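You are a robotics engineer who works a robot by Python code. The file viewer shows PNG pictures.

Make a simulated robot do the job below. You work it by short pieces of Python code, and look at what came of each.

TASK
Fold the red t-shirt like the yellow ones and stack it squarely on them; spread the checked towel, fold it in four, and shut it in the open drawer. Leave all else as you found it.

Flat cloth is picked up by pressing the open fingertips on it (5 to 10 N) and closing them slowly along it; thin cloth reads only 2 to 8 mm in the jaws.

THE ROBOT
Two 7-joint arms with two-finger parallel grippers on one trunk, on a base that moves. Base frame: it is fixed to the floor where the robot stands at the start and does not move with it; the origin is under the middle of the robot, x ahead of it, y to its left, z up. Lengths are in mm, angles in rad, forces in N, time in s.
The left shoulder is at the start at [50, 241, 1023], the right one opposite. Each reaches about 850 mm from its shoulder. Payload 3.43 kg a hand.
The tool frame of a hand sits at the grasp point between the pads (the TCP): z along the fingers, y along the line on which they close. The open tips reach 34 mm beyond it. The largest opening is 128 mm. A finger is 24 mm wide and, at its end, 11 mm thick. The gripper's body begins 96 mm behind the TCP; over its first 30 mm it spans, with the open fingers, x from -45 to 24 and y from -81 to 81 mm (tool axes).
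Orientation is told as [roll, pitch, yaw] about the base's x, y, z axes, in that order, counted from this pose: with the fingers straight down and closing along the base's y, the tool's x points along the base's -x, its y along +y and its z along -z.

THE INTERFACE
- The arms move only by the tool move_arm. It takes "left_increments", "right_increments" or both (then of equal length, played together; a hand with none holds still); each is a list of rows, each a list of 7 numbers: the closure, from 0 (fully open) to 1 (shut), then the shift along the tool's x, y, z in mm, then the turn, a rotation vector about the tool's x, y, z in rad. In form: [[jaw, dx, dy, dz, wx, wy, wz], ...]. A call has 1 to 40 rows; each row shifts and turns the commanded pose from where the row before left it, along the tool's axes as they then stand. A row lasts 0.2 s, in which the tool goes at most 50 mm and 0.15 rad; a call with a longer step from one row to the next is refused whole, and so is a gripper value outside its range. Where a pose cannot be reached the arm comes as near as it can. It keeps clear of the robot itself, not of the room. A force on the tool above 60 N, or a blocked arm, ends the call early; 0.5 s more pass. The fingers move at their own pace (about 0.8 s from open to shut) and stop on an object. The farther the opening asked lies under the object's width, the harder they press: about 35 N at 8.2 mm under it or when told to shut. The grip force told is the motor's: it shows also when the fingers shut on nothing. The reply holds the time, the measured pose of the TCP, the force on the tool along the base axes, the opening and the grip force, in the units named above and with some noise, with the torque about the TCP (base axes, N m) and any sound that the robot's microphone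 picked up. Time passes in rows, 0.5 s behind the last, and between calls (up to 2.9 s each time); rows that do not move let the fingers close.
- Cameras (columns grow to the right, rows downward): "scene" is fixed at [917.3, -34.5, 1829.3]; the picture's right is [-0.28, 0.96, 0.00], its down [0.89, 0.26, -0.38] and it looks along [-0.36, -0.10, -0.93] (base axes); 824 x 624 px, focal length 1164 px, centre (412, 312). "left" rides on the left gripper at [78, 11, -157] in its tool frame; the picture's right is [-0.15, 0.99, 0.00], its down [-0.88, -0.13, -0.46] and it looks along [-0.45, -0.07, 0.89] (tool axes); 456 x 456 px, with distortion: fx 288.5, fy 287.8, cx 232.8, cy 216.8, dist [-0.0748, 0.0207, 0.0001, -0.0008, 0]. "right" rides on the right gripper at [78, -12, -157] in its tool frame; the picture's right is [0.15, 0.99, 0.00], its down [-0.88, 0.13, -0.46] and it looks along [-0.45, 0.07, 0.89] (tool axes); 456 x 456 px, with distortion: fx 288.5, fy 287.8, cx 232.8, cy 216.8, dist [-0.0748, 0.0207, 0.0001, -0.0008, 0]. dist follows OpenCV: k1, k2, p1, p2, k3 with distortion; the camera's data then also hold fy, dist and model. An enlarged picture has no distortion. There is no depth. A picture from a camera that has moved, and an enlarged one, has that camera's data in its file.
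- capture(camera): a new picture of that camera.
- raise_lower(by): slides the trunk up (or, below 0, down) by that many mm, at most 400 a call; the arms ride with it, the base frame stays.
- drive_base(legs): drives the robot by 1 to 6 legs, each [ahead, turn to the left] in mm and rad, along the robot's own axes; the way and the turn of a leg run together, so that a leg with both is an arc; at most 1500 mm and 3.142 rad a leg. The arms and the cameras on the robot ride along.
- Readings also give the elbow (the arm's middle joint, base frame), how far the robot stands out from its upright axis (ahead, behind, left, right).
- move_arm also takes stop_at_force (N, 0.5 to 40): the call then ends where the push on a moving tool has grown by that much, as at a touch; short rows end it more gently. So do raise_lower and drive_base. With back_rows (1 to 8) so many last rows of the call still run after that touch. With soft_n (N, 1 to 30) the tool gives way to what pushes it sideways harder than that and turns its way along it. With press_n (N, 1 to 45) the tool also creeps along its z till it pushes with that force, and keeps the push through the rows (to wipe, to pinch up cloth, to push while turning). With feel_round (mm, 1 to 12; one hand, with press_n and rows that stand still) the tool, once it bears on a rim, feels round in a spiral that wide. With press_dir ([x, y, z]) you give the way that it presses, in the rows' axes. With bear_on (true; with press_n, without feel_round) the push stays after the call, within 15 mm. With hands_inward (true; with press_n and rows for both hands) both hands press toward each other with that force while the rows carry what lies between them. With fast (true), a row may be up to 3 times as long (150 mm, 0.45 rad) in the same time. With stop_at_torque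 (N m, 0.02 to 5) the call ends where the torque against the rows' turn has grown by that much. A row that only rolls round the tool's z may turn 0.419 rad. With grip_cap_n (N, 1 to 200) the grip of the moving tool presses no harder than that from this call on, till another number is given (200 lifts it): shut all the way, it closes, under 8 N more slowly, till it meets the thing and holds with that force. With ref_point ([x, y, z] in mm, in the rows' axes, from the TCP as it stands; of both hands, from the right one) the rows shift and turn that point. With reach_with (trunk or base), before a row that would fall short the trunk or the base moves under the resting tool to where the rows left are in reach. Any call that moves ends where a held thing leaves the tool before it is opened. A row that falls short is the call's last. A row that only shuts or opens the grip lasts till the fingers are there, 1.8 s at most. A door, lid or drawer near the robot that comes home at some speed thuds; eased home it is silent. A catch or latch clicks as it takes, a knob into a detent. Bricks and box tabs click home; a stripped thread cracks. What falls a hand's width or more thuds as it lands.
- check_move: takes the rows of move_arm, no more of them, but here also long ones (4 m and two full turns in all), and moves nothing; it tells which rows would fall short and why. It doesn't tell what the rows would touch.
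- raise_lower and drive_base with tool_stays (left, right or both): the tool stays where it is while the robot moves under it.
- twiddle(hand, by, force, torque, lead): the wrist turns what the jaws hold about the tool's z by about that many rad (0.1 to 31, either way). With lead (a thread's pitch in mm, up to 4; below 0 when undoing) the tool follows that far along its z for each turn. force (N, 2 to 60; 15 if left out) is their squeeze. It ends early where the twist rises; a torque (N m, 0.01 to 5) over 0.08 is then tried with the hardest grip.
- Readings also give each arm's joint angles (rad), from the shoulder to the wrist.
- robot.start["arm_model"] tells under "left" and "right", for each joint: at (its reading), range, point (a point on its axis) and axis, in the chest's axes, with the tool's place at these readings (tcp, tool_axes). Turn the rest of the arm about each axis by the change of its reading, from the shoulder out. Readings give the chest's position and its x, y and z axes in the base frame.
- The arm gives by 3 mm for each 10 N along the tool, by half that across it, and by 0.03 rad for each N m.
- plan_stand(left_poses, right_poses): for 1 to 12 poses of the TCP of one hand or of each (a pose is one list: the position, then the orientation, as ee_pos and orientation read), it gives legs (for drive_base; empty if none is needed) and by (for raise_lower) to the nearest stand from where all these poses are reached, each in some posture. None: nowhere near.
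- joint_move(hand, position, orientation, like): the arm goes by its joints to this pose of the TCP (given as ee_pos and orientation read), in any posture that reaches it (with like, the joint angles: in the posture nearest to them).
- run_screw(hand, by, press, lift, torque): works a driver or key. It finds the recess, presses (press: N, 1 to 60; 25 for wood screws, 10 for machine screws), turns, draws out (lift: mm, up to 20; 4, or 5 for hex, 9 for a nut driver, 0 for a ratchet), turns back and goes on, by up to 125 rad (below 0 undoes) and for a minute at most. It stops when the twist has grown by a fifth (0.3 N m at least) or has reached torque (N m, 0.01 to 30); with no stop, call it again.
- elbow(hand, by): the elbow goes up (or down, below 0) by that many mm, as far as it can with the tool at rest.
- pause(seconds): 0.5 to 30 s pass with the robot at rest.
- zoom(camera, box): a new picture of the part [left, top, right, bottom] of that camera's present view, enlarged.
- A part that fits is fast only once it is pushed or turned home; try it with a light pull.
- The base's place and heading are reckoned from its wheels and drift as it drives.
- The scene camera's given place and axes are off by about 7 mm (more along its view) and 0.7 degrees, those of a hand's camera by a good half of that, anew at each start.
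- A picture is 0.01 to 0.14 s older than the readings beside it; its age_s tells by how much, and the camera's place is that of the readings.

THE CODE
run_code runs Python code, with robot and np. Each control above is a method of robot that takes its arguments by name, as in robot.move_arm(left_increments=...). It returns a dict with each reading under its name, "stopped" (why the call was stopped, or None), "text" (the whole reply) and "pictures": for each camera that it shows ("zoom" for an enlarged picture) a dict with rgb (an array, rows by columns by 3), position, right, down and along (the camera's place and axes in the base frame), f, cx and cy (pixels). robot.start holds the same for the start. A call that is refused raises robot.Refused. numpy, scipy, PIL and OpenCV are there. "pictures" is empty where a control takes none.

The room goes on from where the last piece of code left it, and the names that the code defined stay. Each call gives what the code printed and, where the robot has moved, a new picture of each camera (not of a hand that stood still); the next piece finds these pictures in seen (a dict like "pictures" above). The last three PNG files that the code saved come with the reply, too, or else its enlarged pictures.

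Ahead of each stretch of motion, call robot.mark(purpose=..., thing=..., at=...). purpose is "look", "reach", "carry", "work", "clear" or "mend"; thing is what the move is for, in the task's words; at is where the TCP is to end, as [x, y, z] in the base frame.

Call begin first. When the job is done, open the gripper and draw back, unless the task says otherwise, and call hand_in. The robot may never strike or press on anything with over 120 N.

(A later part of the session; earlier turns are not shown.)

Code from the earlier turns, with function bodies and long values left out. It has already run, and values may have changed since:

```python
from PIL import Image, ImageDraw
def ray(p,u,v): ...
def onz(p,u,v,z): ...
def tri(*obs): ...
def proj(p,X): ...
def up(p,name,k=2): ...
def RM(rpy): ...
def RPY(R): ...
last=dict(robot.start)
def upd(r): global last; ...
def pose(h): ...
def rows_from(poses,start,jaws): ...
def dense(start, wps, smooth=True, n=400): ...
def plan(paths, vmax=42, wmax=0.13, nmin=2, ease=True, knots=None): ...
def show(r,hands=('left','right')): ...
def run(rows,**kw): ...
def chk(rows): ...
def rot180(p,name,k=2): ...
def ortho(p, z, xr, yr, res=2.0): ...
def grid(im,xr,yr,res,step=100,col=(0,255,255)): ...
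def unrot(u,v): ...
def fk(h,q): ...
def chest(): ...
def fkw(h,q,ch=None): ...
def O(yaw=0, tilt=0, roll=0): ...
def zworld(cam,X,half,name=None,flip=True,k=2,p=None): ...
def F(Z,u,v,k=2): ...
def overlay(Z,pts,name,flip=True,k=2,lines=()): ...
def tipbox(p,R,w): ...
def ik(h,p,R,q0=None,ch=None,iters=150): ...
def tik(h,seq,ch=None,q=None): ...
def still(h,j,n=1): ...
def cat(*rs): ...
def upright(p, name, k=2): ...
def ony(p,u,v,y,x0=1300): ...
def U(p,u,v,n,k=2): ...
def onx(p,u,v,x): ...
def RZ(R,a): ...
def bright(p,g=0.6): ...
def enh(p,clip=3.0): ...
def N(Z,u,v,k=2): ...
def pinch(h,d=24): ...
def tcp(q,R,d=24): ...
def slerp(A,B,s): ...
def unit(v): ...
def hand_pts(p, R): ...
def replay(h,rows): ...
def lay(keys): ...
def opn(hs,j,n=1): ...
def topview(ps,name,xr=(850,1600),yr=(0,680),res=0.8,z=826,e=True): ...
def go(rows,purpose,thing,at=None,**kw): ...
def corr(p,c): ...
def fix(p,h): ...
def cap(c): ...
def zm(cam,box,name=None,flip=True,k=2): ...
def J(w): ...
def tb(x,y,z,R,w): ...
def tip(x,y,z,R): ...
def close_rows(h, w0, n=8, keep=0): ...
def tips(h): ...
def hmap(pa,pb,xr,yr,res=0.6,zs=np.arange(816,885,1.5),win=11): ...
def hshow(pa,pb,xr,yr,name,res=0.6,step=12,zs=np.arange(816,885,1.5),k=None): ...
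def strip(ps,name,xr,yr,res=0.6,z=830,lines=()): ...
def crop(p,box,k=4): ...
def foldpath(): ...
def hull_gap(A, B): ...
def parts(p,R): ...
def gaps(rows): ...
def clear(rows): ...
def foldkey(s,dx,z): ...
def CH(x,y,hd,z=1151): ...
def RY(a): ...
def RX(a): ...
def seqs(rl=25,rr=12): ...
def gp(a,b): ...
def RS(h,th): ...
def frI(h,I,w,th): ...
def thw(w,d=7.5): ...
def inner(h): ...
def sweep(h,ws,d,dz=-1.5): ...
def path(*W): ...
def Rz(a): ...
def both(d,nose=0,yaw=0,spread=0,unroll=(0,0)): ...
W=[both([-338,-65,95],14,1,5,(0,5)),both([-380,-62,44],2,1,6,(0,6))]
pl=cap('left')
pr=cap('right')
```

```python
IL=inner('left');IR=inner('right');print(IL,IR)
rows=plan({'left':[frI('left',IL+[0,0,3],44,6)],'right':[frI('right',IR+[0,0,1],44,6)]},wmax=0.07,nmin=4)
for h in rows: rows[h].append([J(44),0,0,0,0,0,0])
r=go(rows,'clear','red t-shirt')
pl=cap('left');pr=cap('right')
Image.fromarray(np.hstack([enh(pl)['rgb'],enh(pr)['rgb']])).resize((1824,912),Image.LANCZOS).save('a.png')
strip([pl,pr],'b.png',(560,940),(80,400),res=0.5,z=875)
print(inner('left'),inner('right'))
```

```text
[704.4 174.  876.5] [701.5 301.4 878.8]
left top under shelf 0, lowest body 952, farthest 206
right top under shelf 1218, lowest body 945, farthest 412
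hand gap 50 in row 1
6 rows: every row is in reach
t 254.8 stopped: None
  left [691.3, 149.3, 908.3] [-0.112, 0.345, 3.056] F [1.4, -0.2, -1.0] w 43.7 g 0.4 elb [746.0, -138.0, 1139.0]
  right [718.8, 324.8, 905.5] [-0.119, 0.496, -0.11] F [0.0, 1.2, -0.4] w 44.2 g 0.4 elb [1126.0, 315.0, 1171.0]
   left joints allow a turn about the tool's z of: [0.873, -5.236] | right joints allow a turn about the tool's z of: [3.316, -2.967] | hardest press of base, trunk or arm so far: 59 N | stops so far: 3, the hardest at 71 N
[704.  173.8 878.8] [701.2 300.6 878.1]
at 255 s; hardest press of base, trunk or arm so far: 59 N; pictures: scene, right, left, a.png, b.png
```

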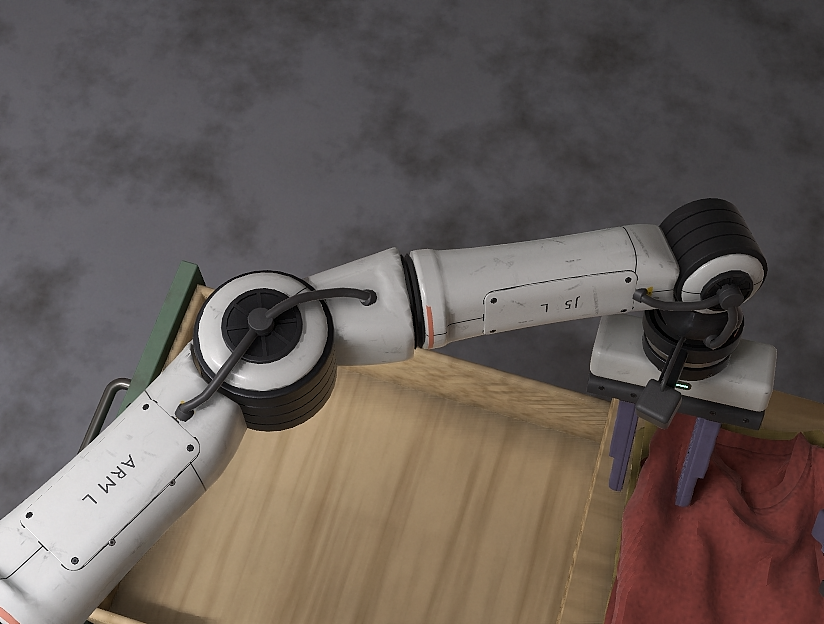

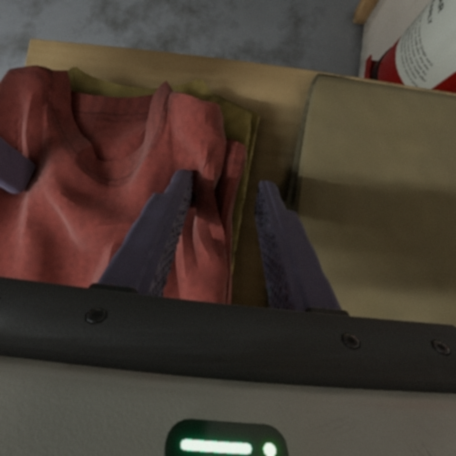

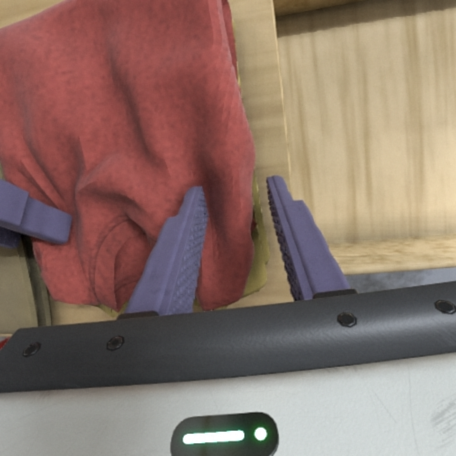

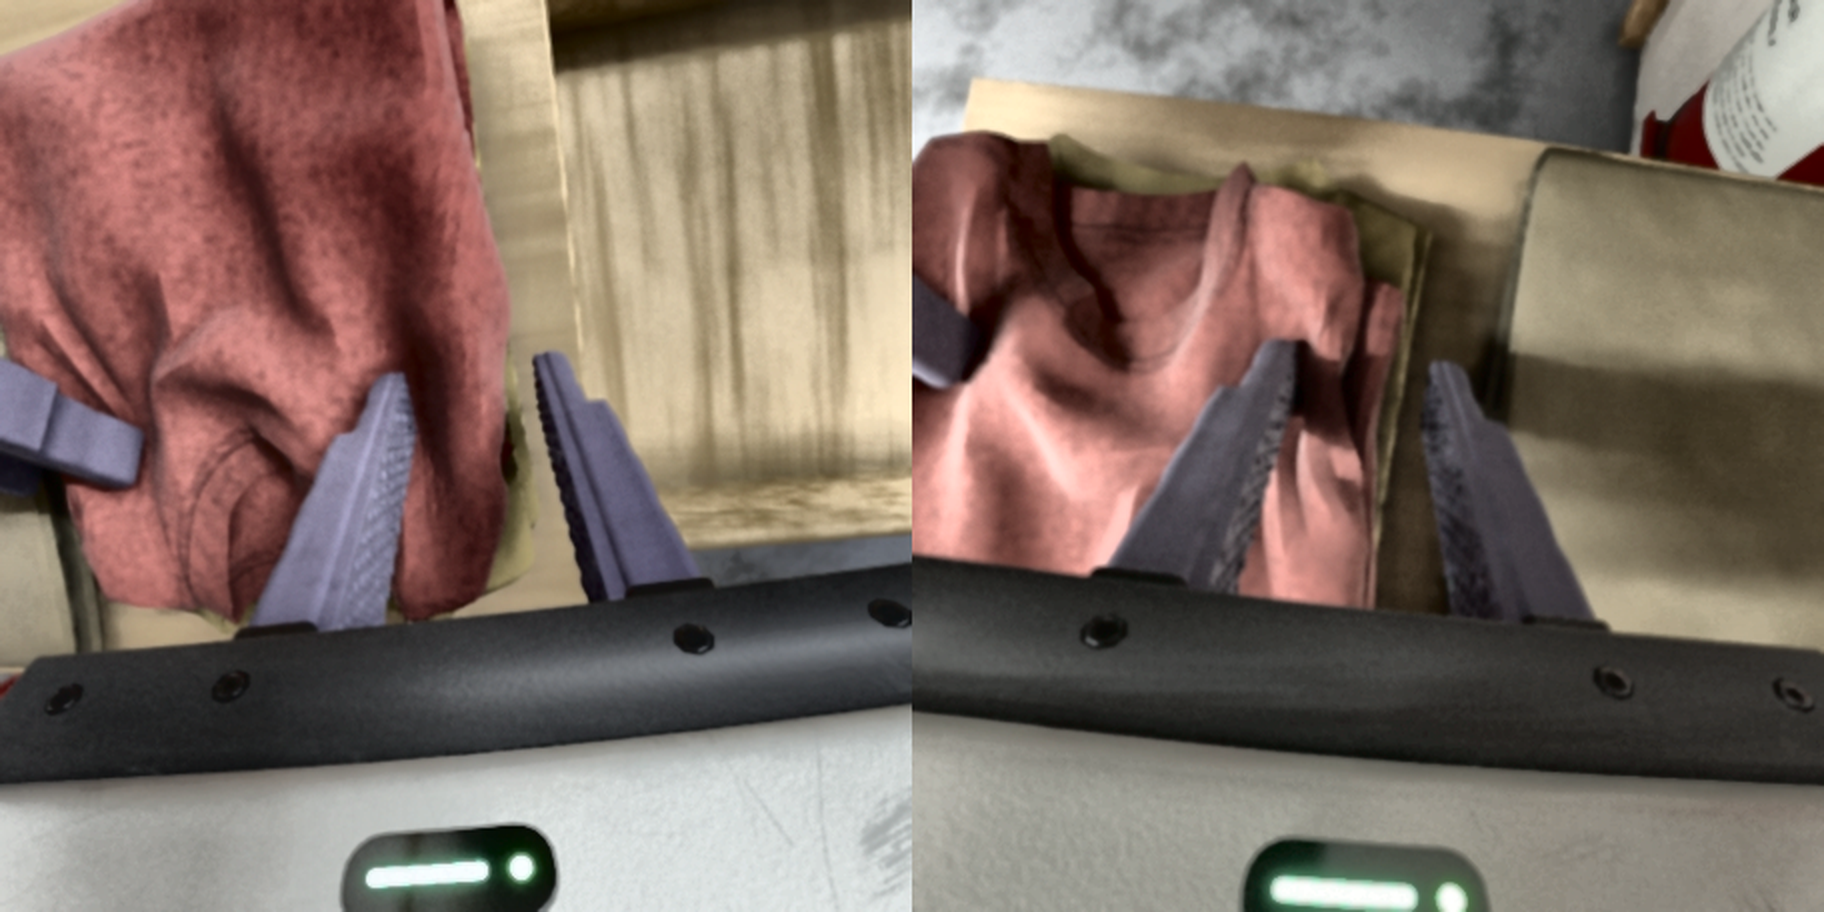

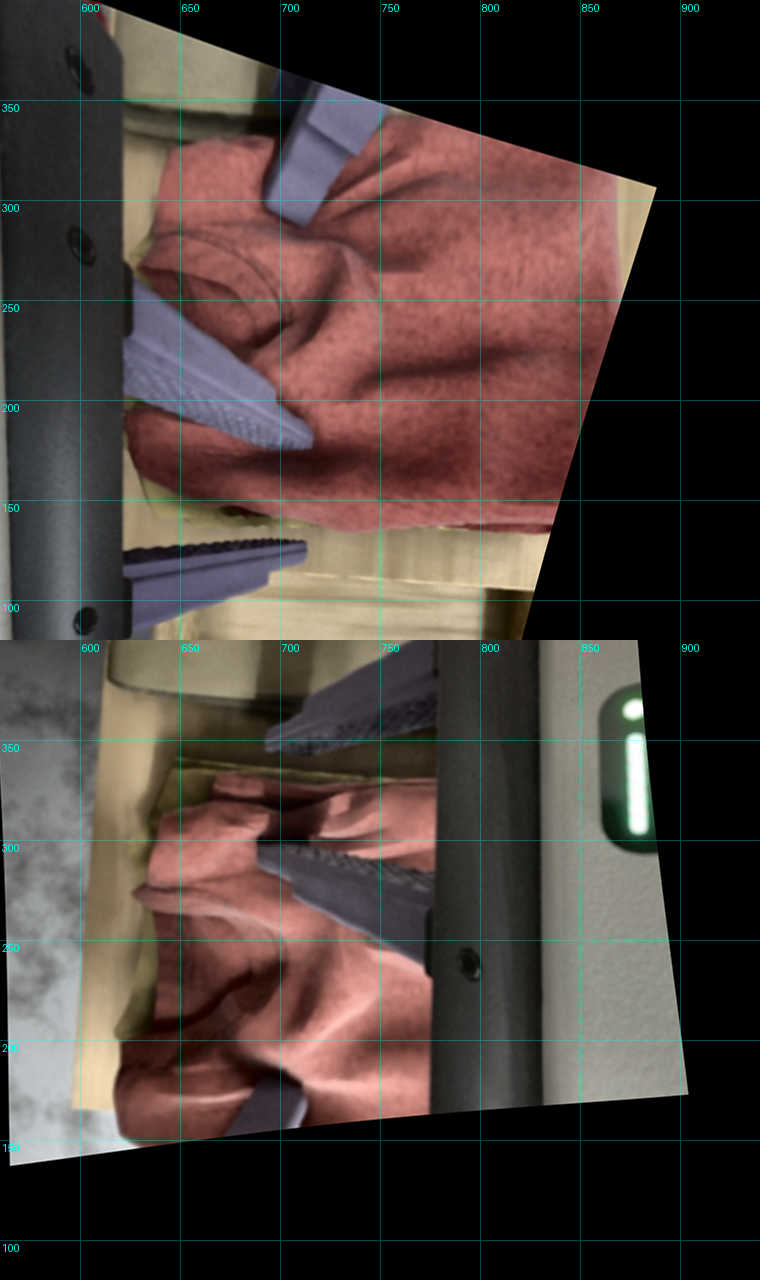

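```python
IL=inner('left');IR=inner('right')
rows=plan({'left':[frI('left',IL+[0,-2,-1],44,6)],'right':[frI('right',IR+[-1,21,0],26,4)]},vmax=5,nmin=5)
r=go(rows,'work','red t-shirt')
pl=cap('left');pr=cap('right')
Image.fromarray(np.hstack([enh(pl)['rgb'],enh(pr)['rgb']])).resize((1824,912),Image.LANCZOS).save('a.png')
print(inner('left'),inner('right'))
```

```text
left top under shelf 0, lowest body 973, farthest 205
right top under shelf 1218, lowest body 960, farthest 410
hand gap 61 in row 1
5 rows: every row is in reach
t 256.9 stopped: None
  left [690.8, 147.5, 907.3] [-0.106, 0.34, 3.053] F [0.8, -0.6, 0.7] w 43.7 g 0.4 elb [746.0, -139.0, 1139.0]
  right [717.0, 336.0, 907.2] [-0.078, 0.503, -0.087] F [1.1, 0.3, -0.5] w 25.7 g 0.3 elb [1125.0, 313.0, 1171.0]
   left joints allow a turn about the tool's z of: [0.873, -5.236] | right joints allow a turn about the tool's z of: [3.316, -2.967] | hardest press of base, trunk or arm so far: 59 N | stops so far: 3, the hardest at 71 N
[703.5 171.8 877.6] [699.9 322.  878.4]
at 257 s; hardest press of base, trunk or arm so far: 59 N; pictures: scene, right, a.png
```

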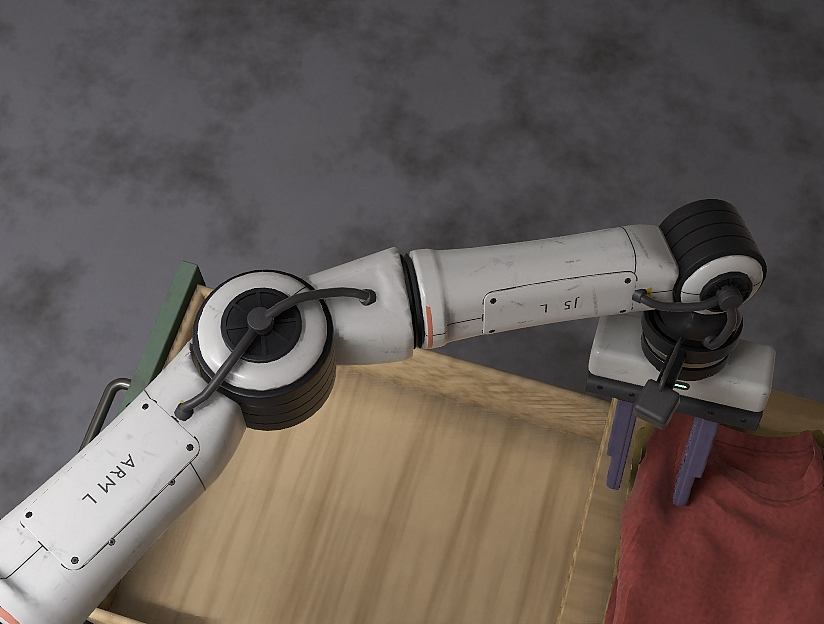

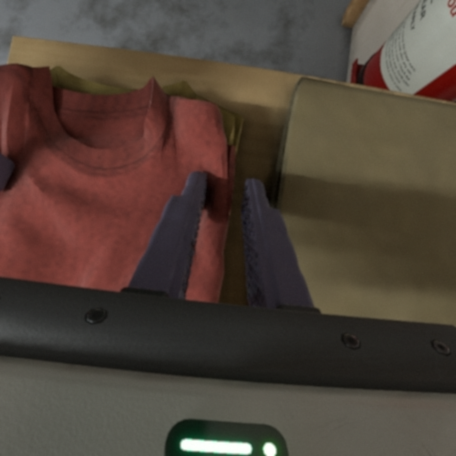

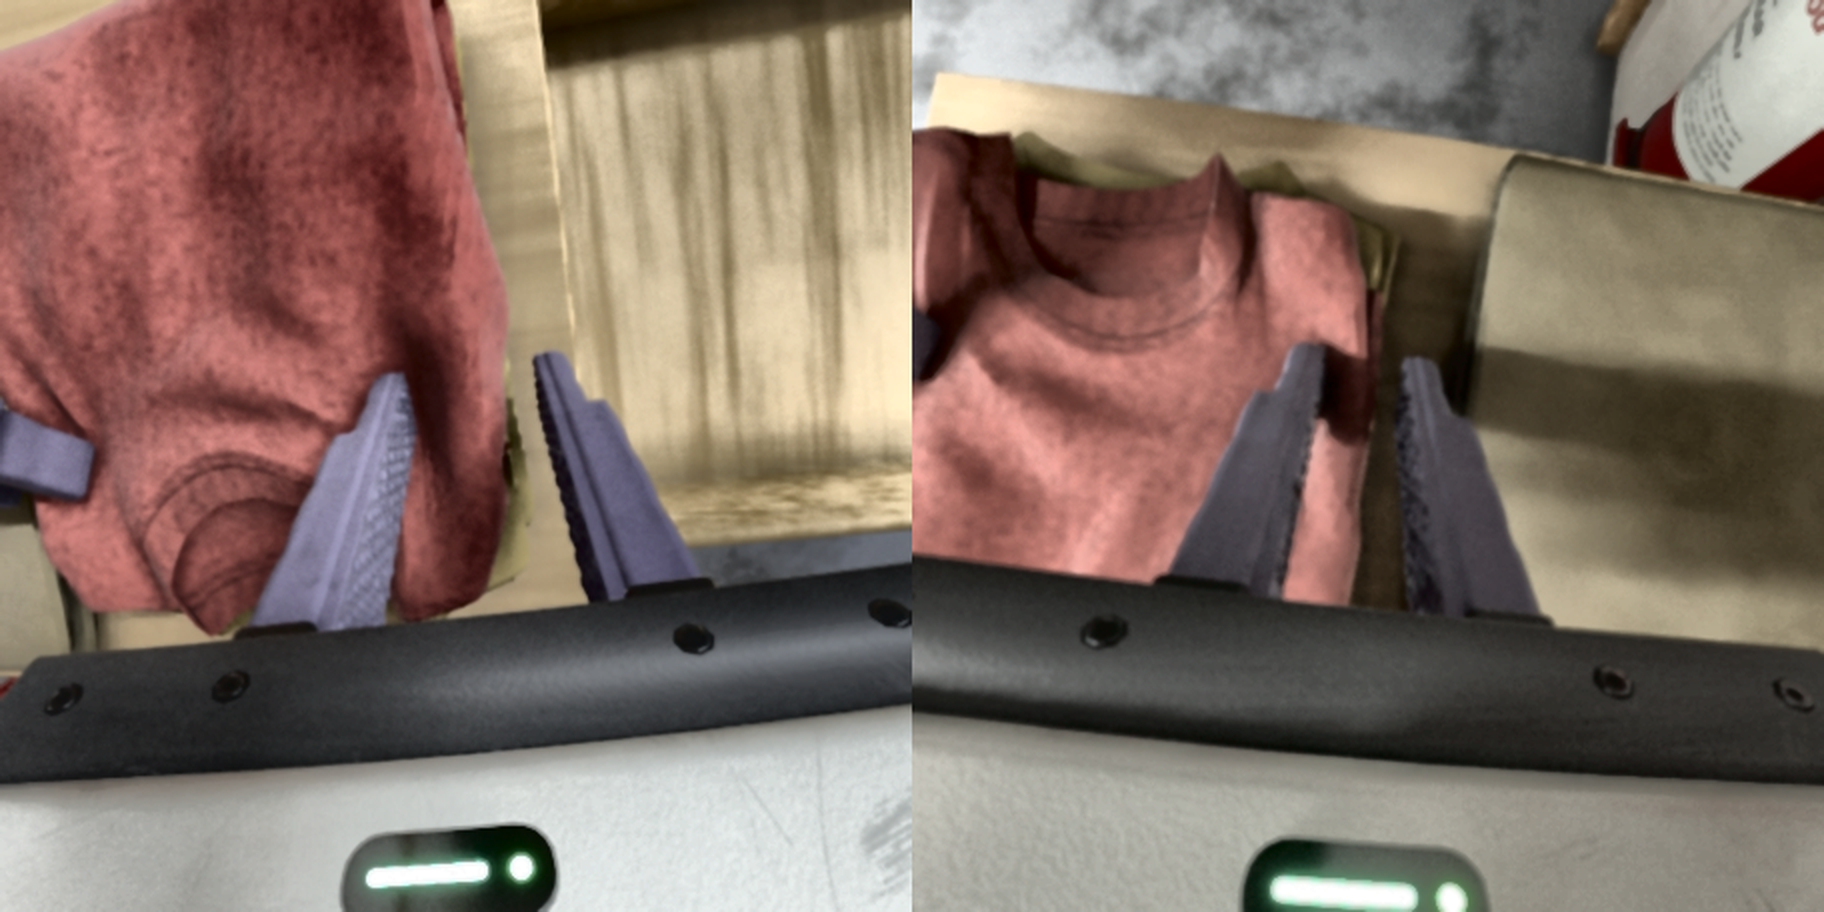

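```python
pL,RLc=pose('left');pR,RRc=pose('right')
rows=plan({'left':[(pL+[0,-4,45],RLc,J(44)),(np.array([790,70,1035.]),RX(22)@O(80,-8),J(50))],
           'right':[(pR+[4,2,45],RRc,J(30)),(np.array([905,285,1030.]),O(-80,-40),J(50))]})
r=go(rows,'clear','red t-shirt')
pl=cap('left');pr=cap('right')
Image.fromarray(np.hstack([enh(pl)['rgb'],enh(pr)['rgb']])).resize((1824,912),Image.LANCZOS).save('a.png')
strip([pl,pr],'b.png',(560,940),(80,400),res=0.5,z=878)
_=zm('scene',[590,390,824,624],'c.png',flip=False,k=1)
```

```text
left top under shelf 0, lowest body 986, farthest 204
right top under shelf 1319, lowest body 976, farthest 447
hand gap 64 in row 1
9 rows: every row is in reach
t 259.2 stopped: None
  left [789.9, 69.4, 1034.9] [-0.38, 0.052, 2.894] F [0.7, -0.5, -0.7] w 49.7 g 0.0 elb [715.0, -304.0, 1192.0]
  right [904.6, 285.6, 1029.9] [-0.003, 0.698, 0.14] F [-0.2, 2.4, -1.1] w 50.4 g 0.0 elb [1343.0, 380.0, 1253.0]
   left joints allow a turn about the tool's z of: [1.396, -4.712] | right joints allow a turn about the tool's z of: [2.967, -3.142] | hardest press of base, trunk or arm so far: 59 N | stops so far: 3, the hardest at 71 N
at 259 s; hardest press of base, trunk or arm so far: 59 N; pictures: scene, right, left, a.png, b.png, c.png
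```

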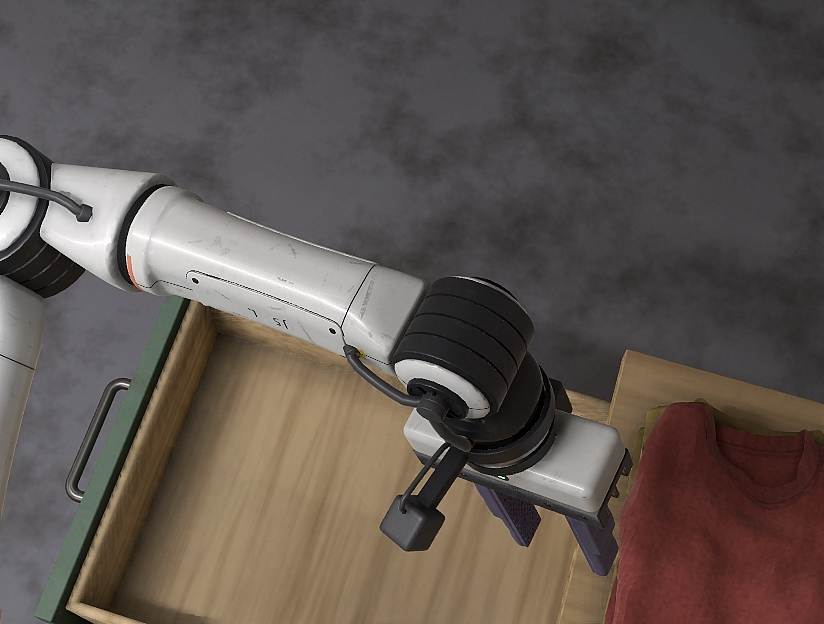

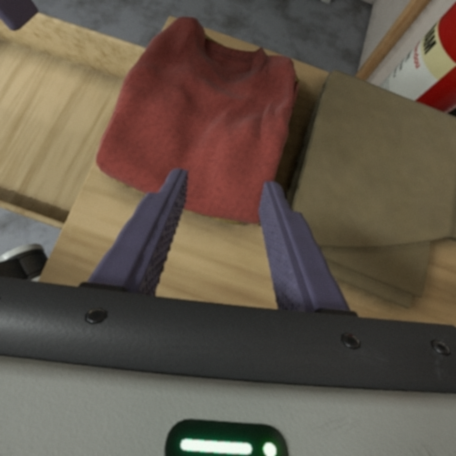

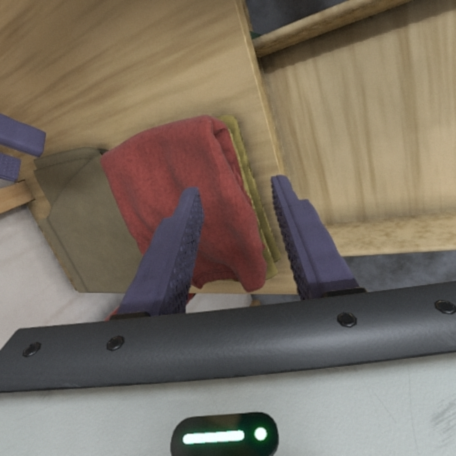

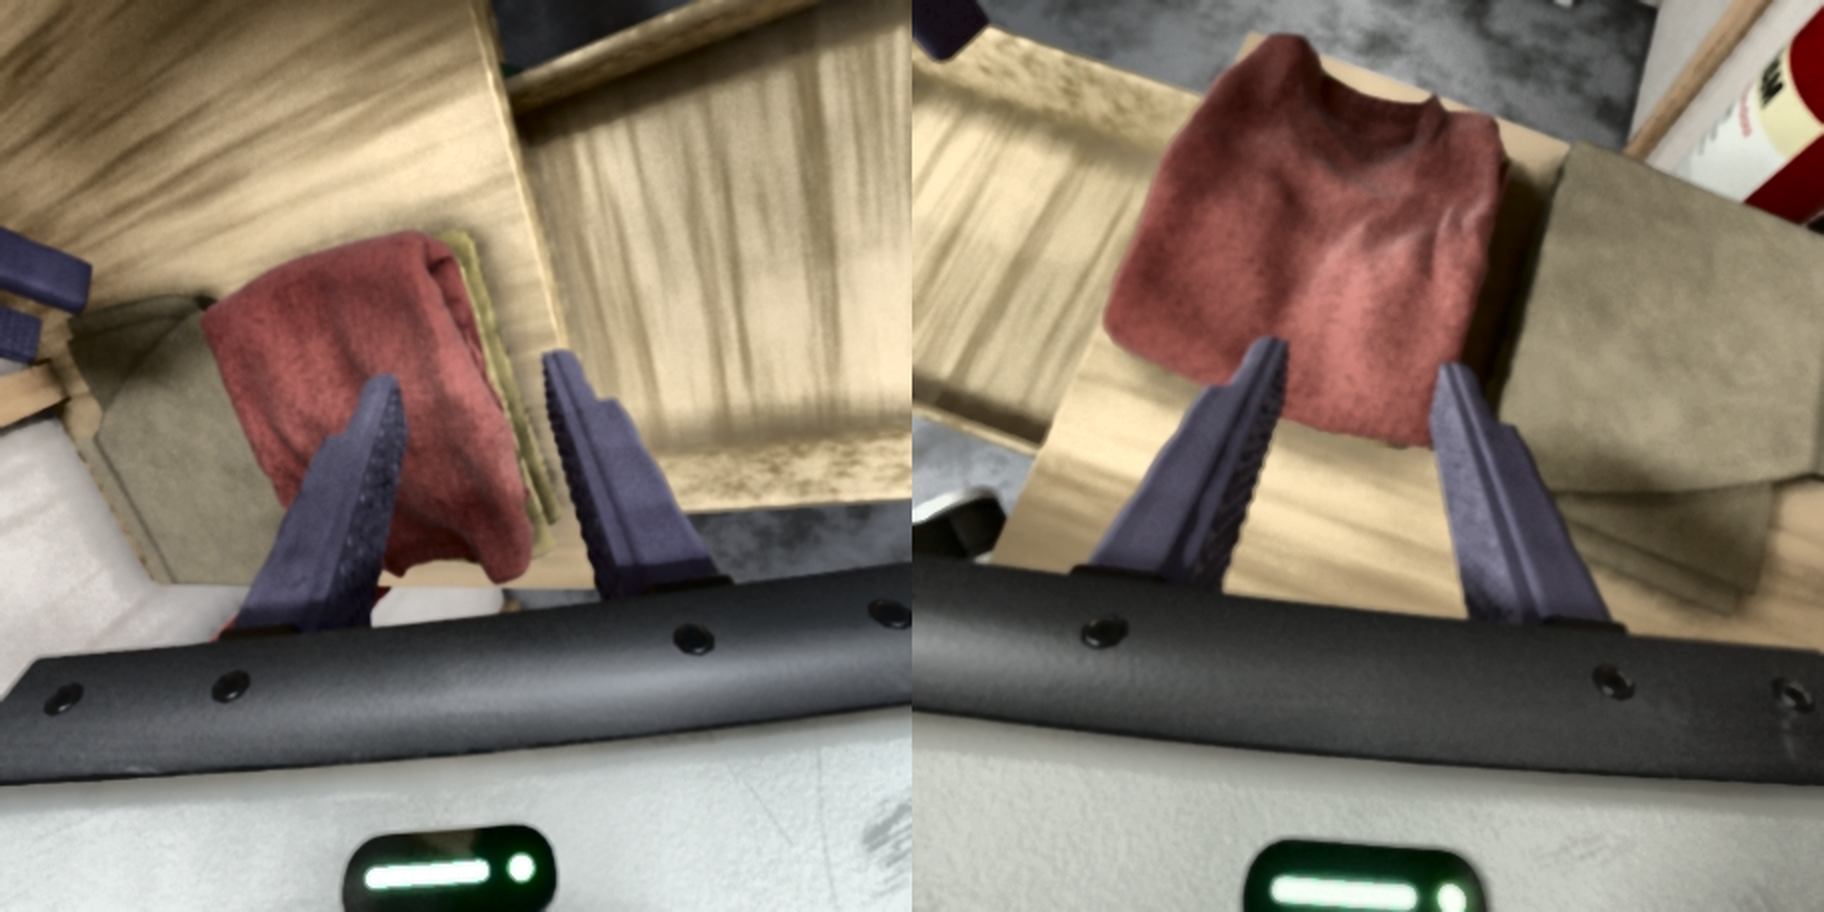

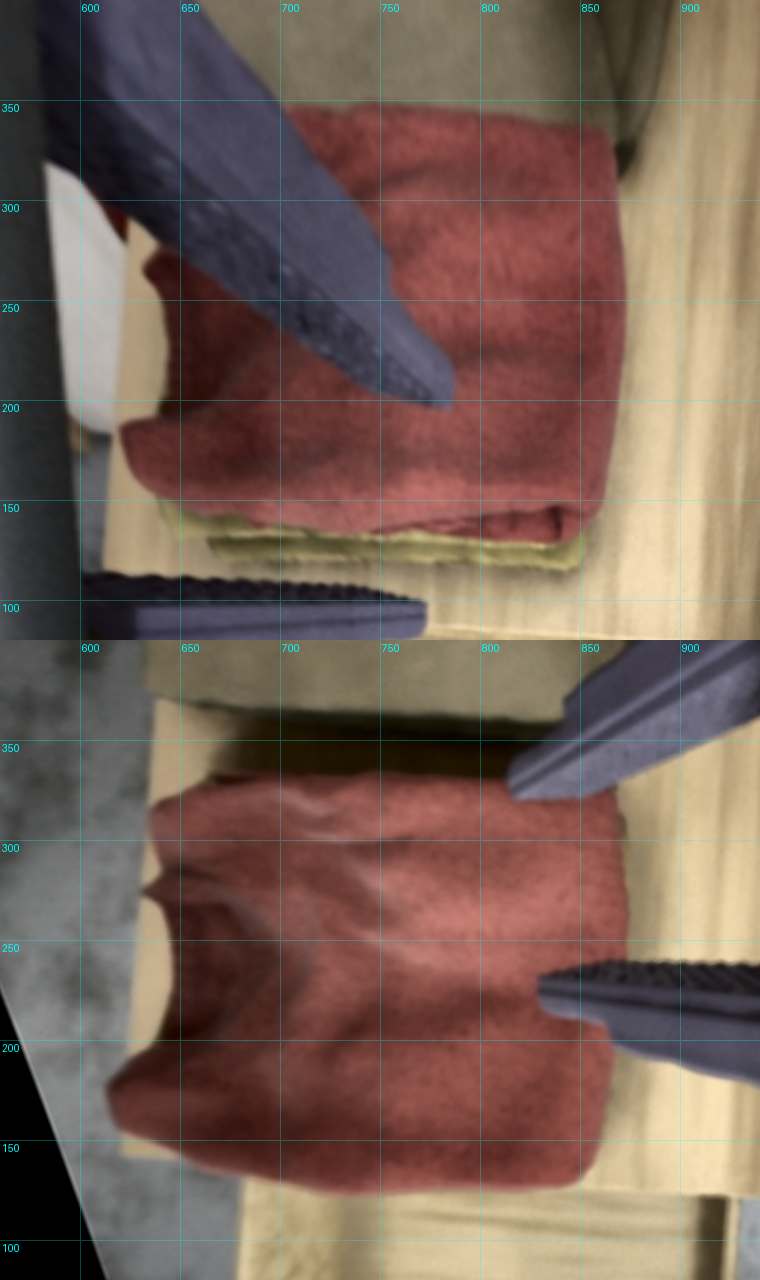

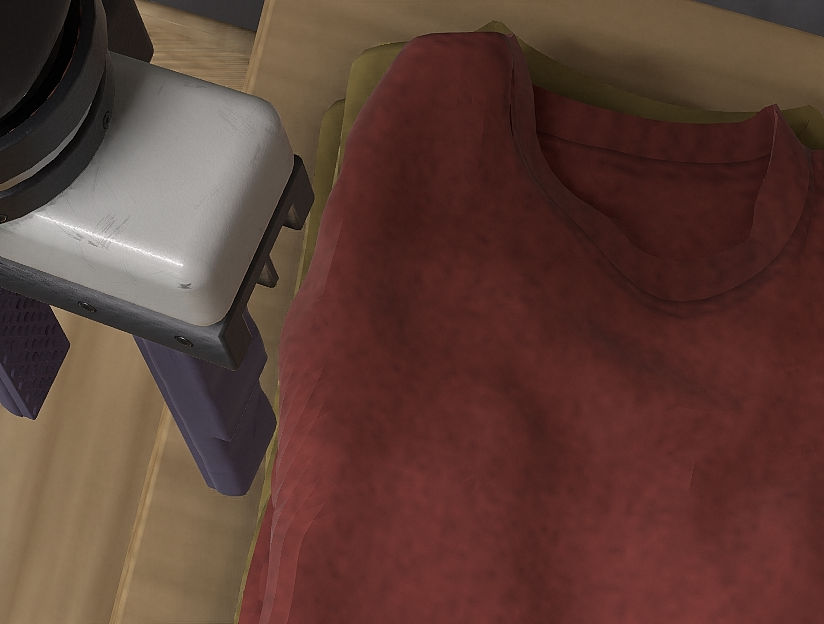

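```python
Z=zm('left',[150,100,300,310],'a.png',flip=False)
Z=zm('right',[85,5,315,235],'b.png',flip=False)
H,Q=hshow(pl,pr,(600,900),(110,360),'c.png',zs=np.arange(850,930,1.5))
```

```text
at 259 s; hardest press of base, trunk or arm so far: 59 N; pictures: a.png, b.png, c.png
```

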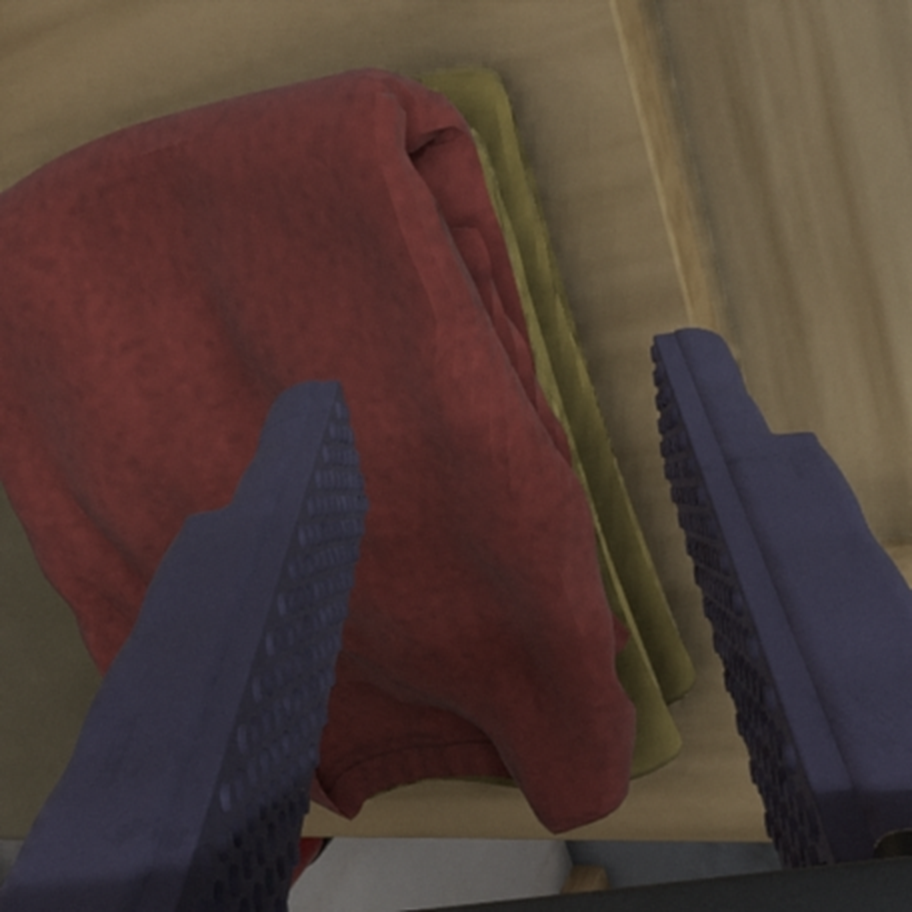

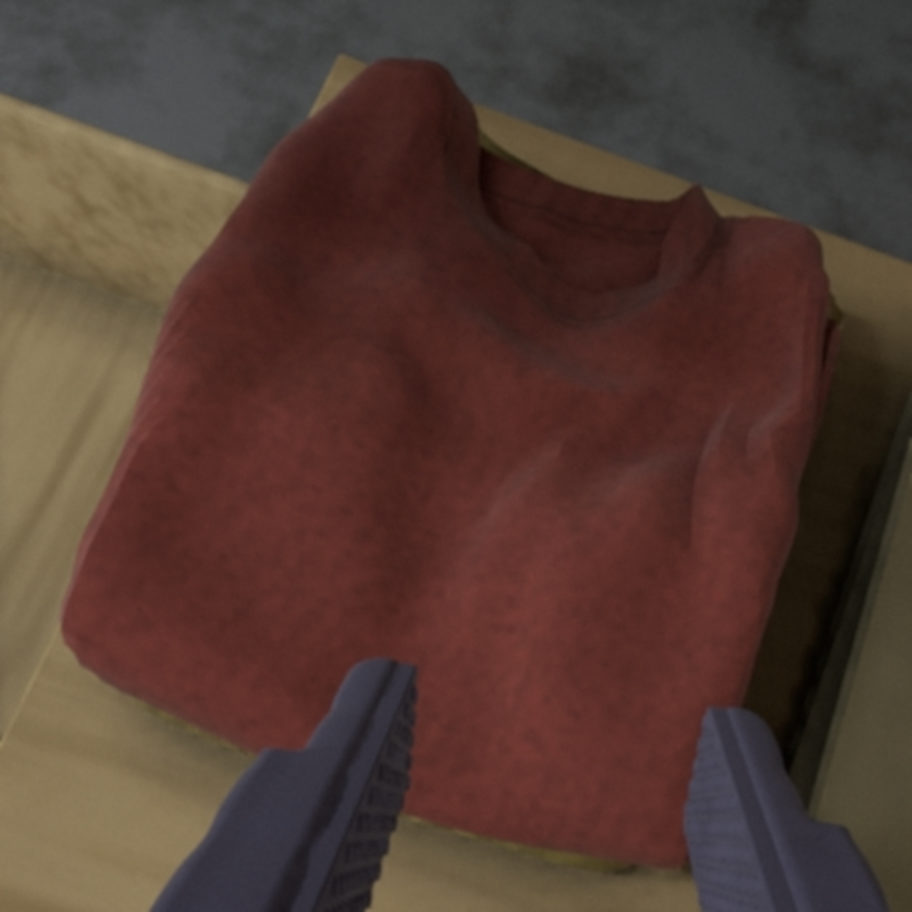

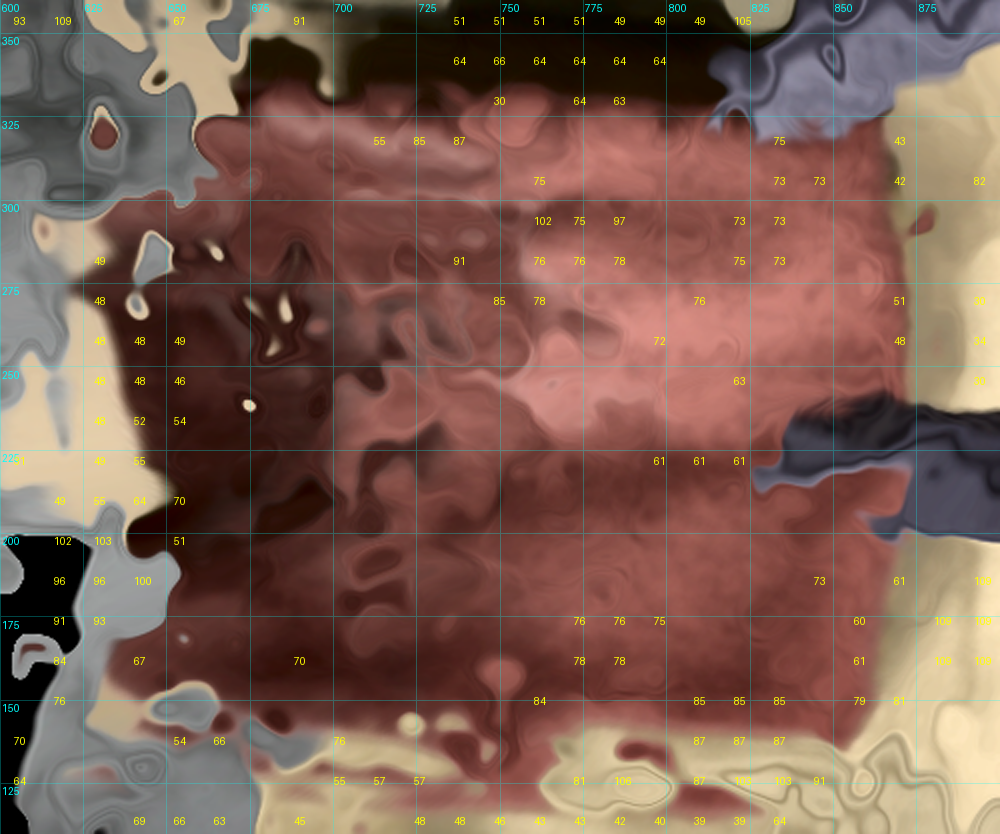

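```python
robot.mark(purpose='reach',thing='checked towel',at=[1733,290,1030])
r=upd(robot.drive_base(legs=[[-540,0.5],[220,-1.45]]));show(r);print(last['robot x, y, heading'],last['chest position'])
pl=cap('left');pr=cap('right')
Image.fromarray(np.hstack([enh(pl)['rgb'],enh(pr)['rgb']])).resize((1824,912),Image.LANCZOS).save('a.png')
strip([pl,pr],'b.png',(1350,1950),(30,560),res=0.8,z=822)
```

```text
t 265.9 stopped: None
  left [1478.7, 253.5, 1034.5] [-0.373, 0.049, 1.974] F [0.6, -1.9, 0.4] w 49.7 g 0.0 elb [1138.0, 87.0, 1193.0]
  right [1719.9, 293.4, 1029.7] [-0.005, 0.696, -0.78] F [1.8, -0.4, -0.6] w 50.4 g 0.0 elb [2062.0, 3.0, 1252.0]
   hardest press of base, trunk or arm so far: 59 N | stops so far: 3, the hardest at 71 N
[1580.0, -203.8, 1.513] [1580.3, -206.4, 1152.2]
at 266 s; hardest press of base, trunk or arm so far: 59 N; pictures: scene, right, left, a.png, b.png
```

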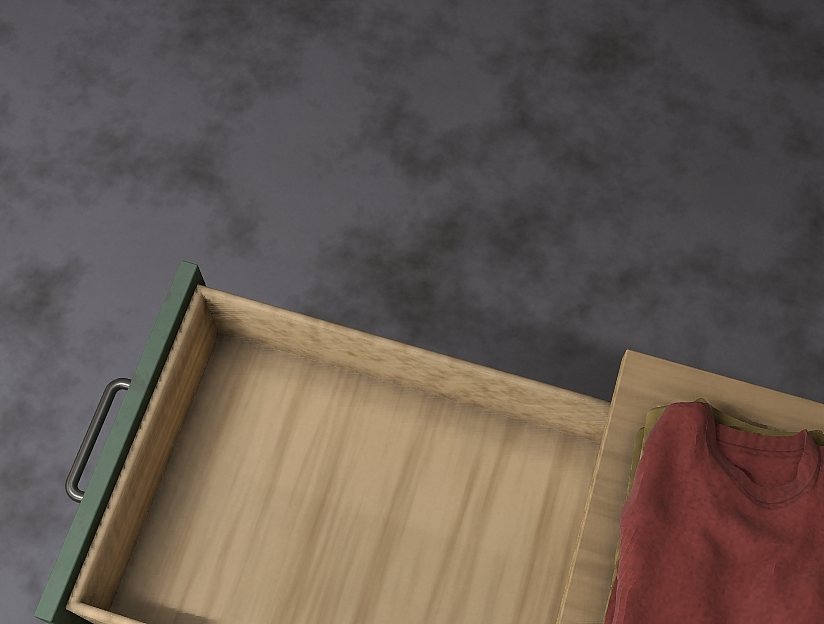

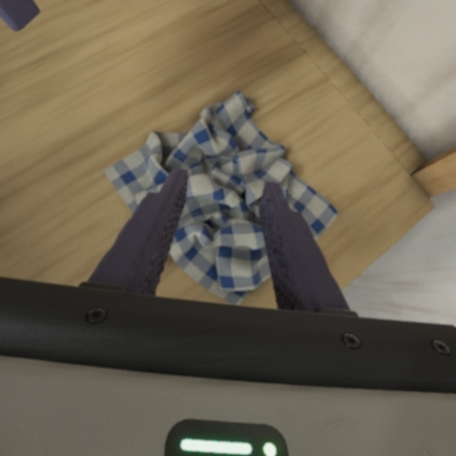

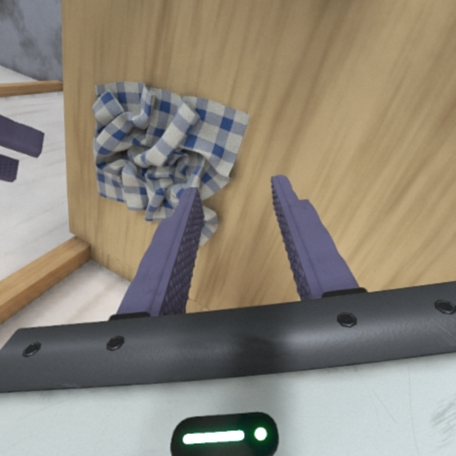

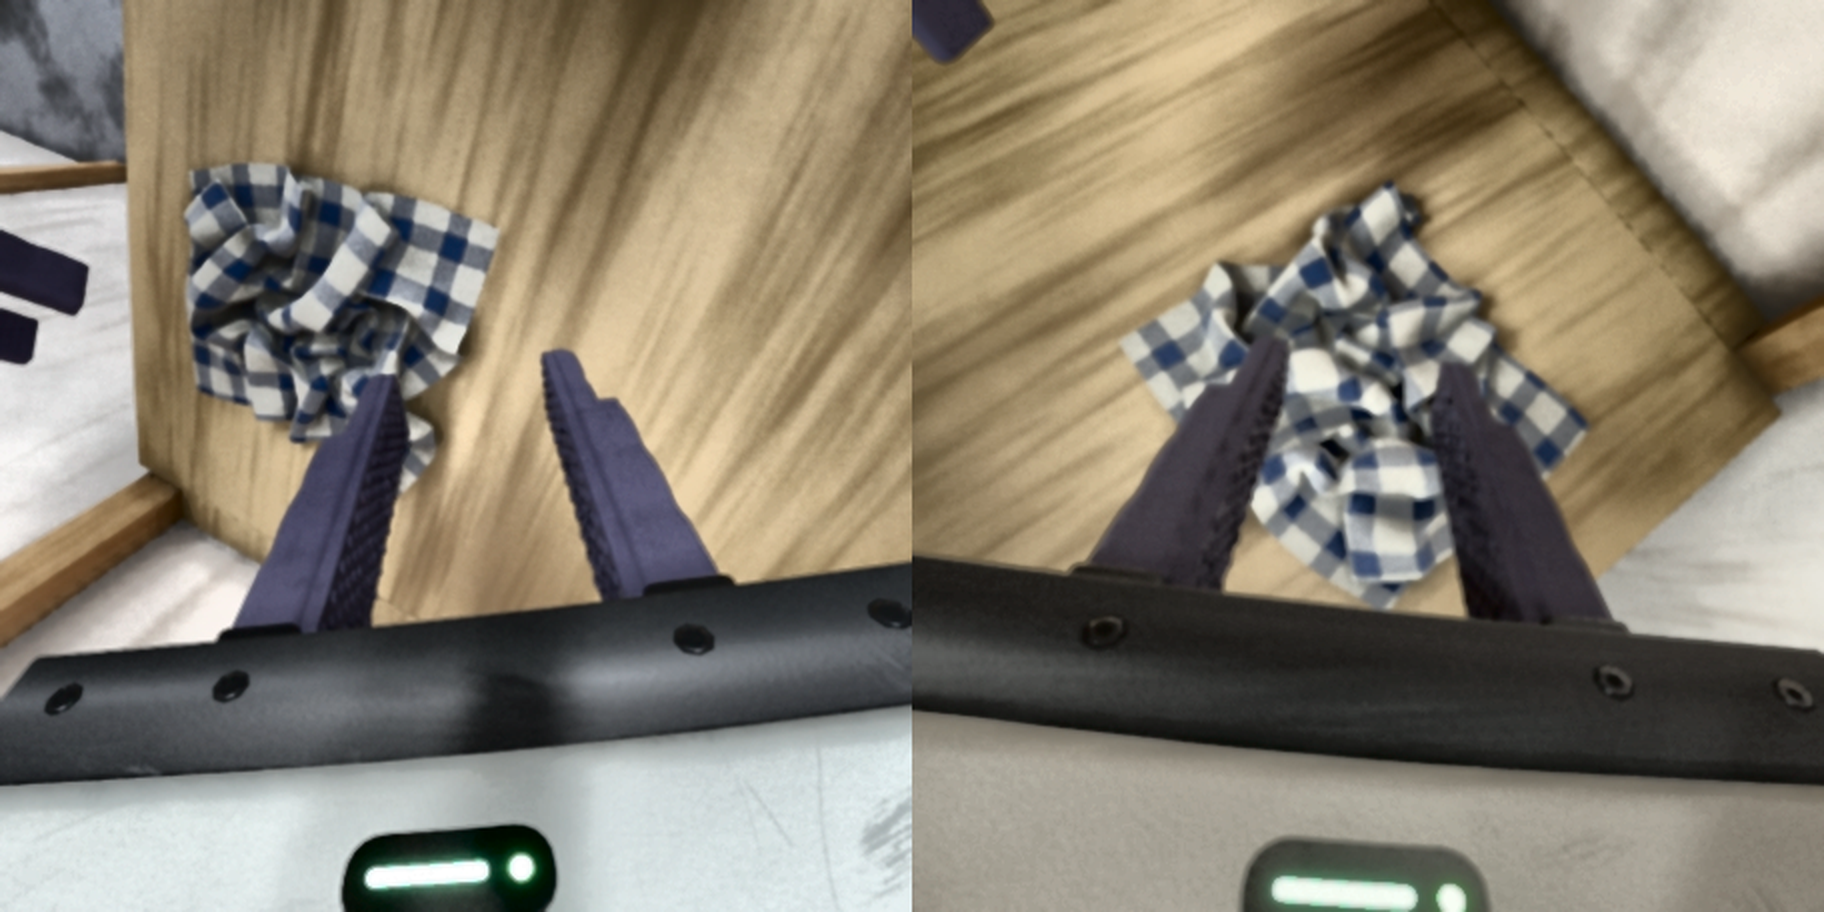

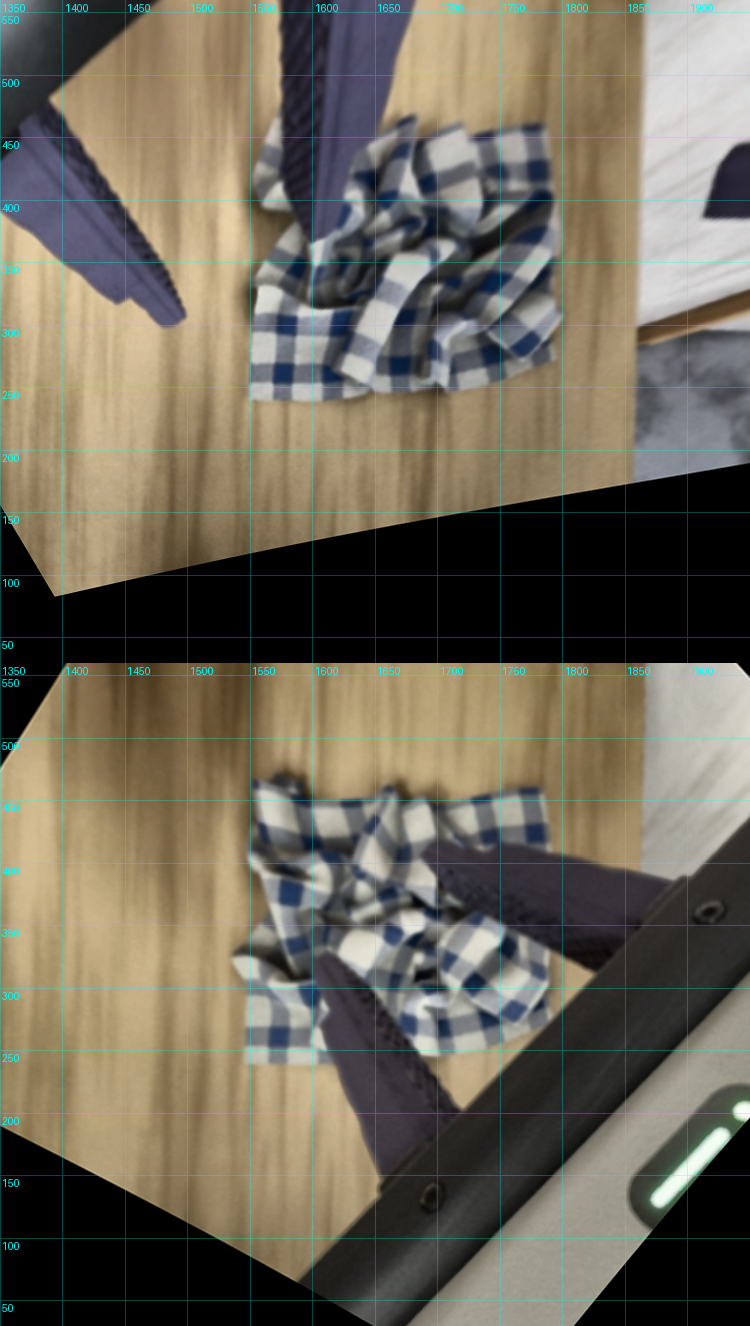

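```python
Z1=zm('left',[85,70,260,245],'a.png',flip=True)
Z2=zm('right',[100,80,345,325],'b.png',flip=False)
Z3=zm('left',[88,72,168,152],'c.png',flip=True)
pl_t=pl;pr_t=pr
```

```text
at 266 s; hardest press of base, trunk or arm so far: 59 N; pictures: a.png, b.png, c.png
```

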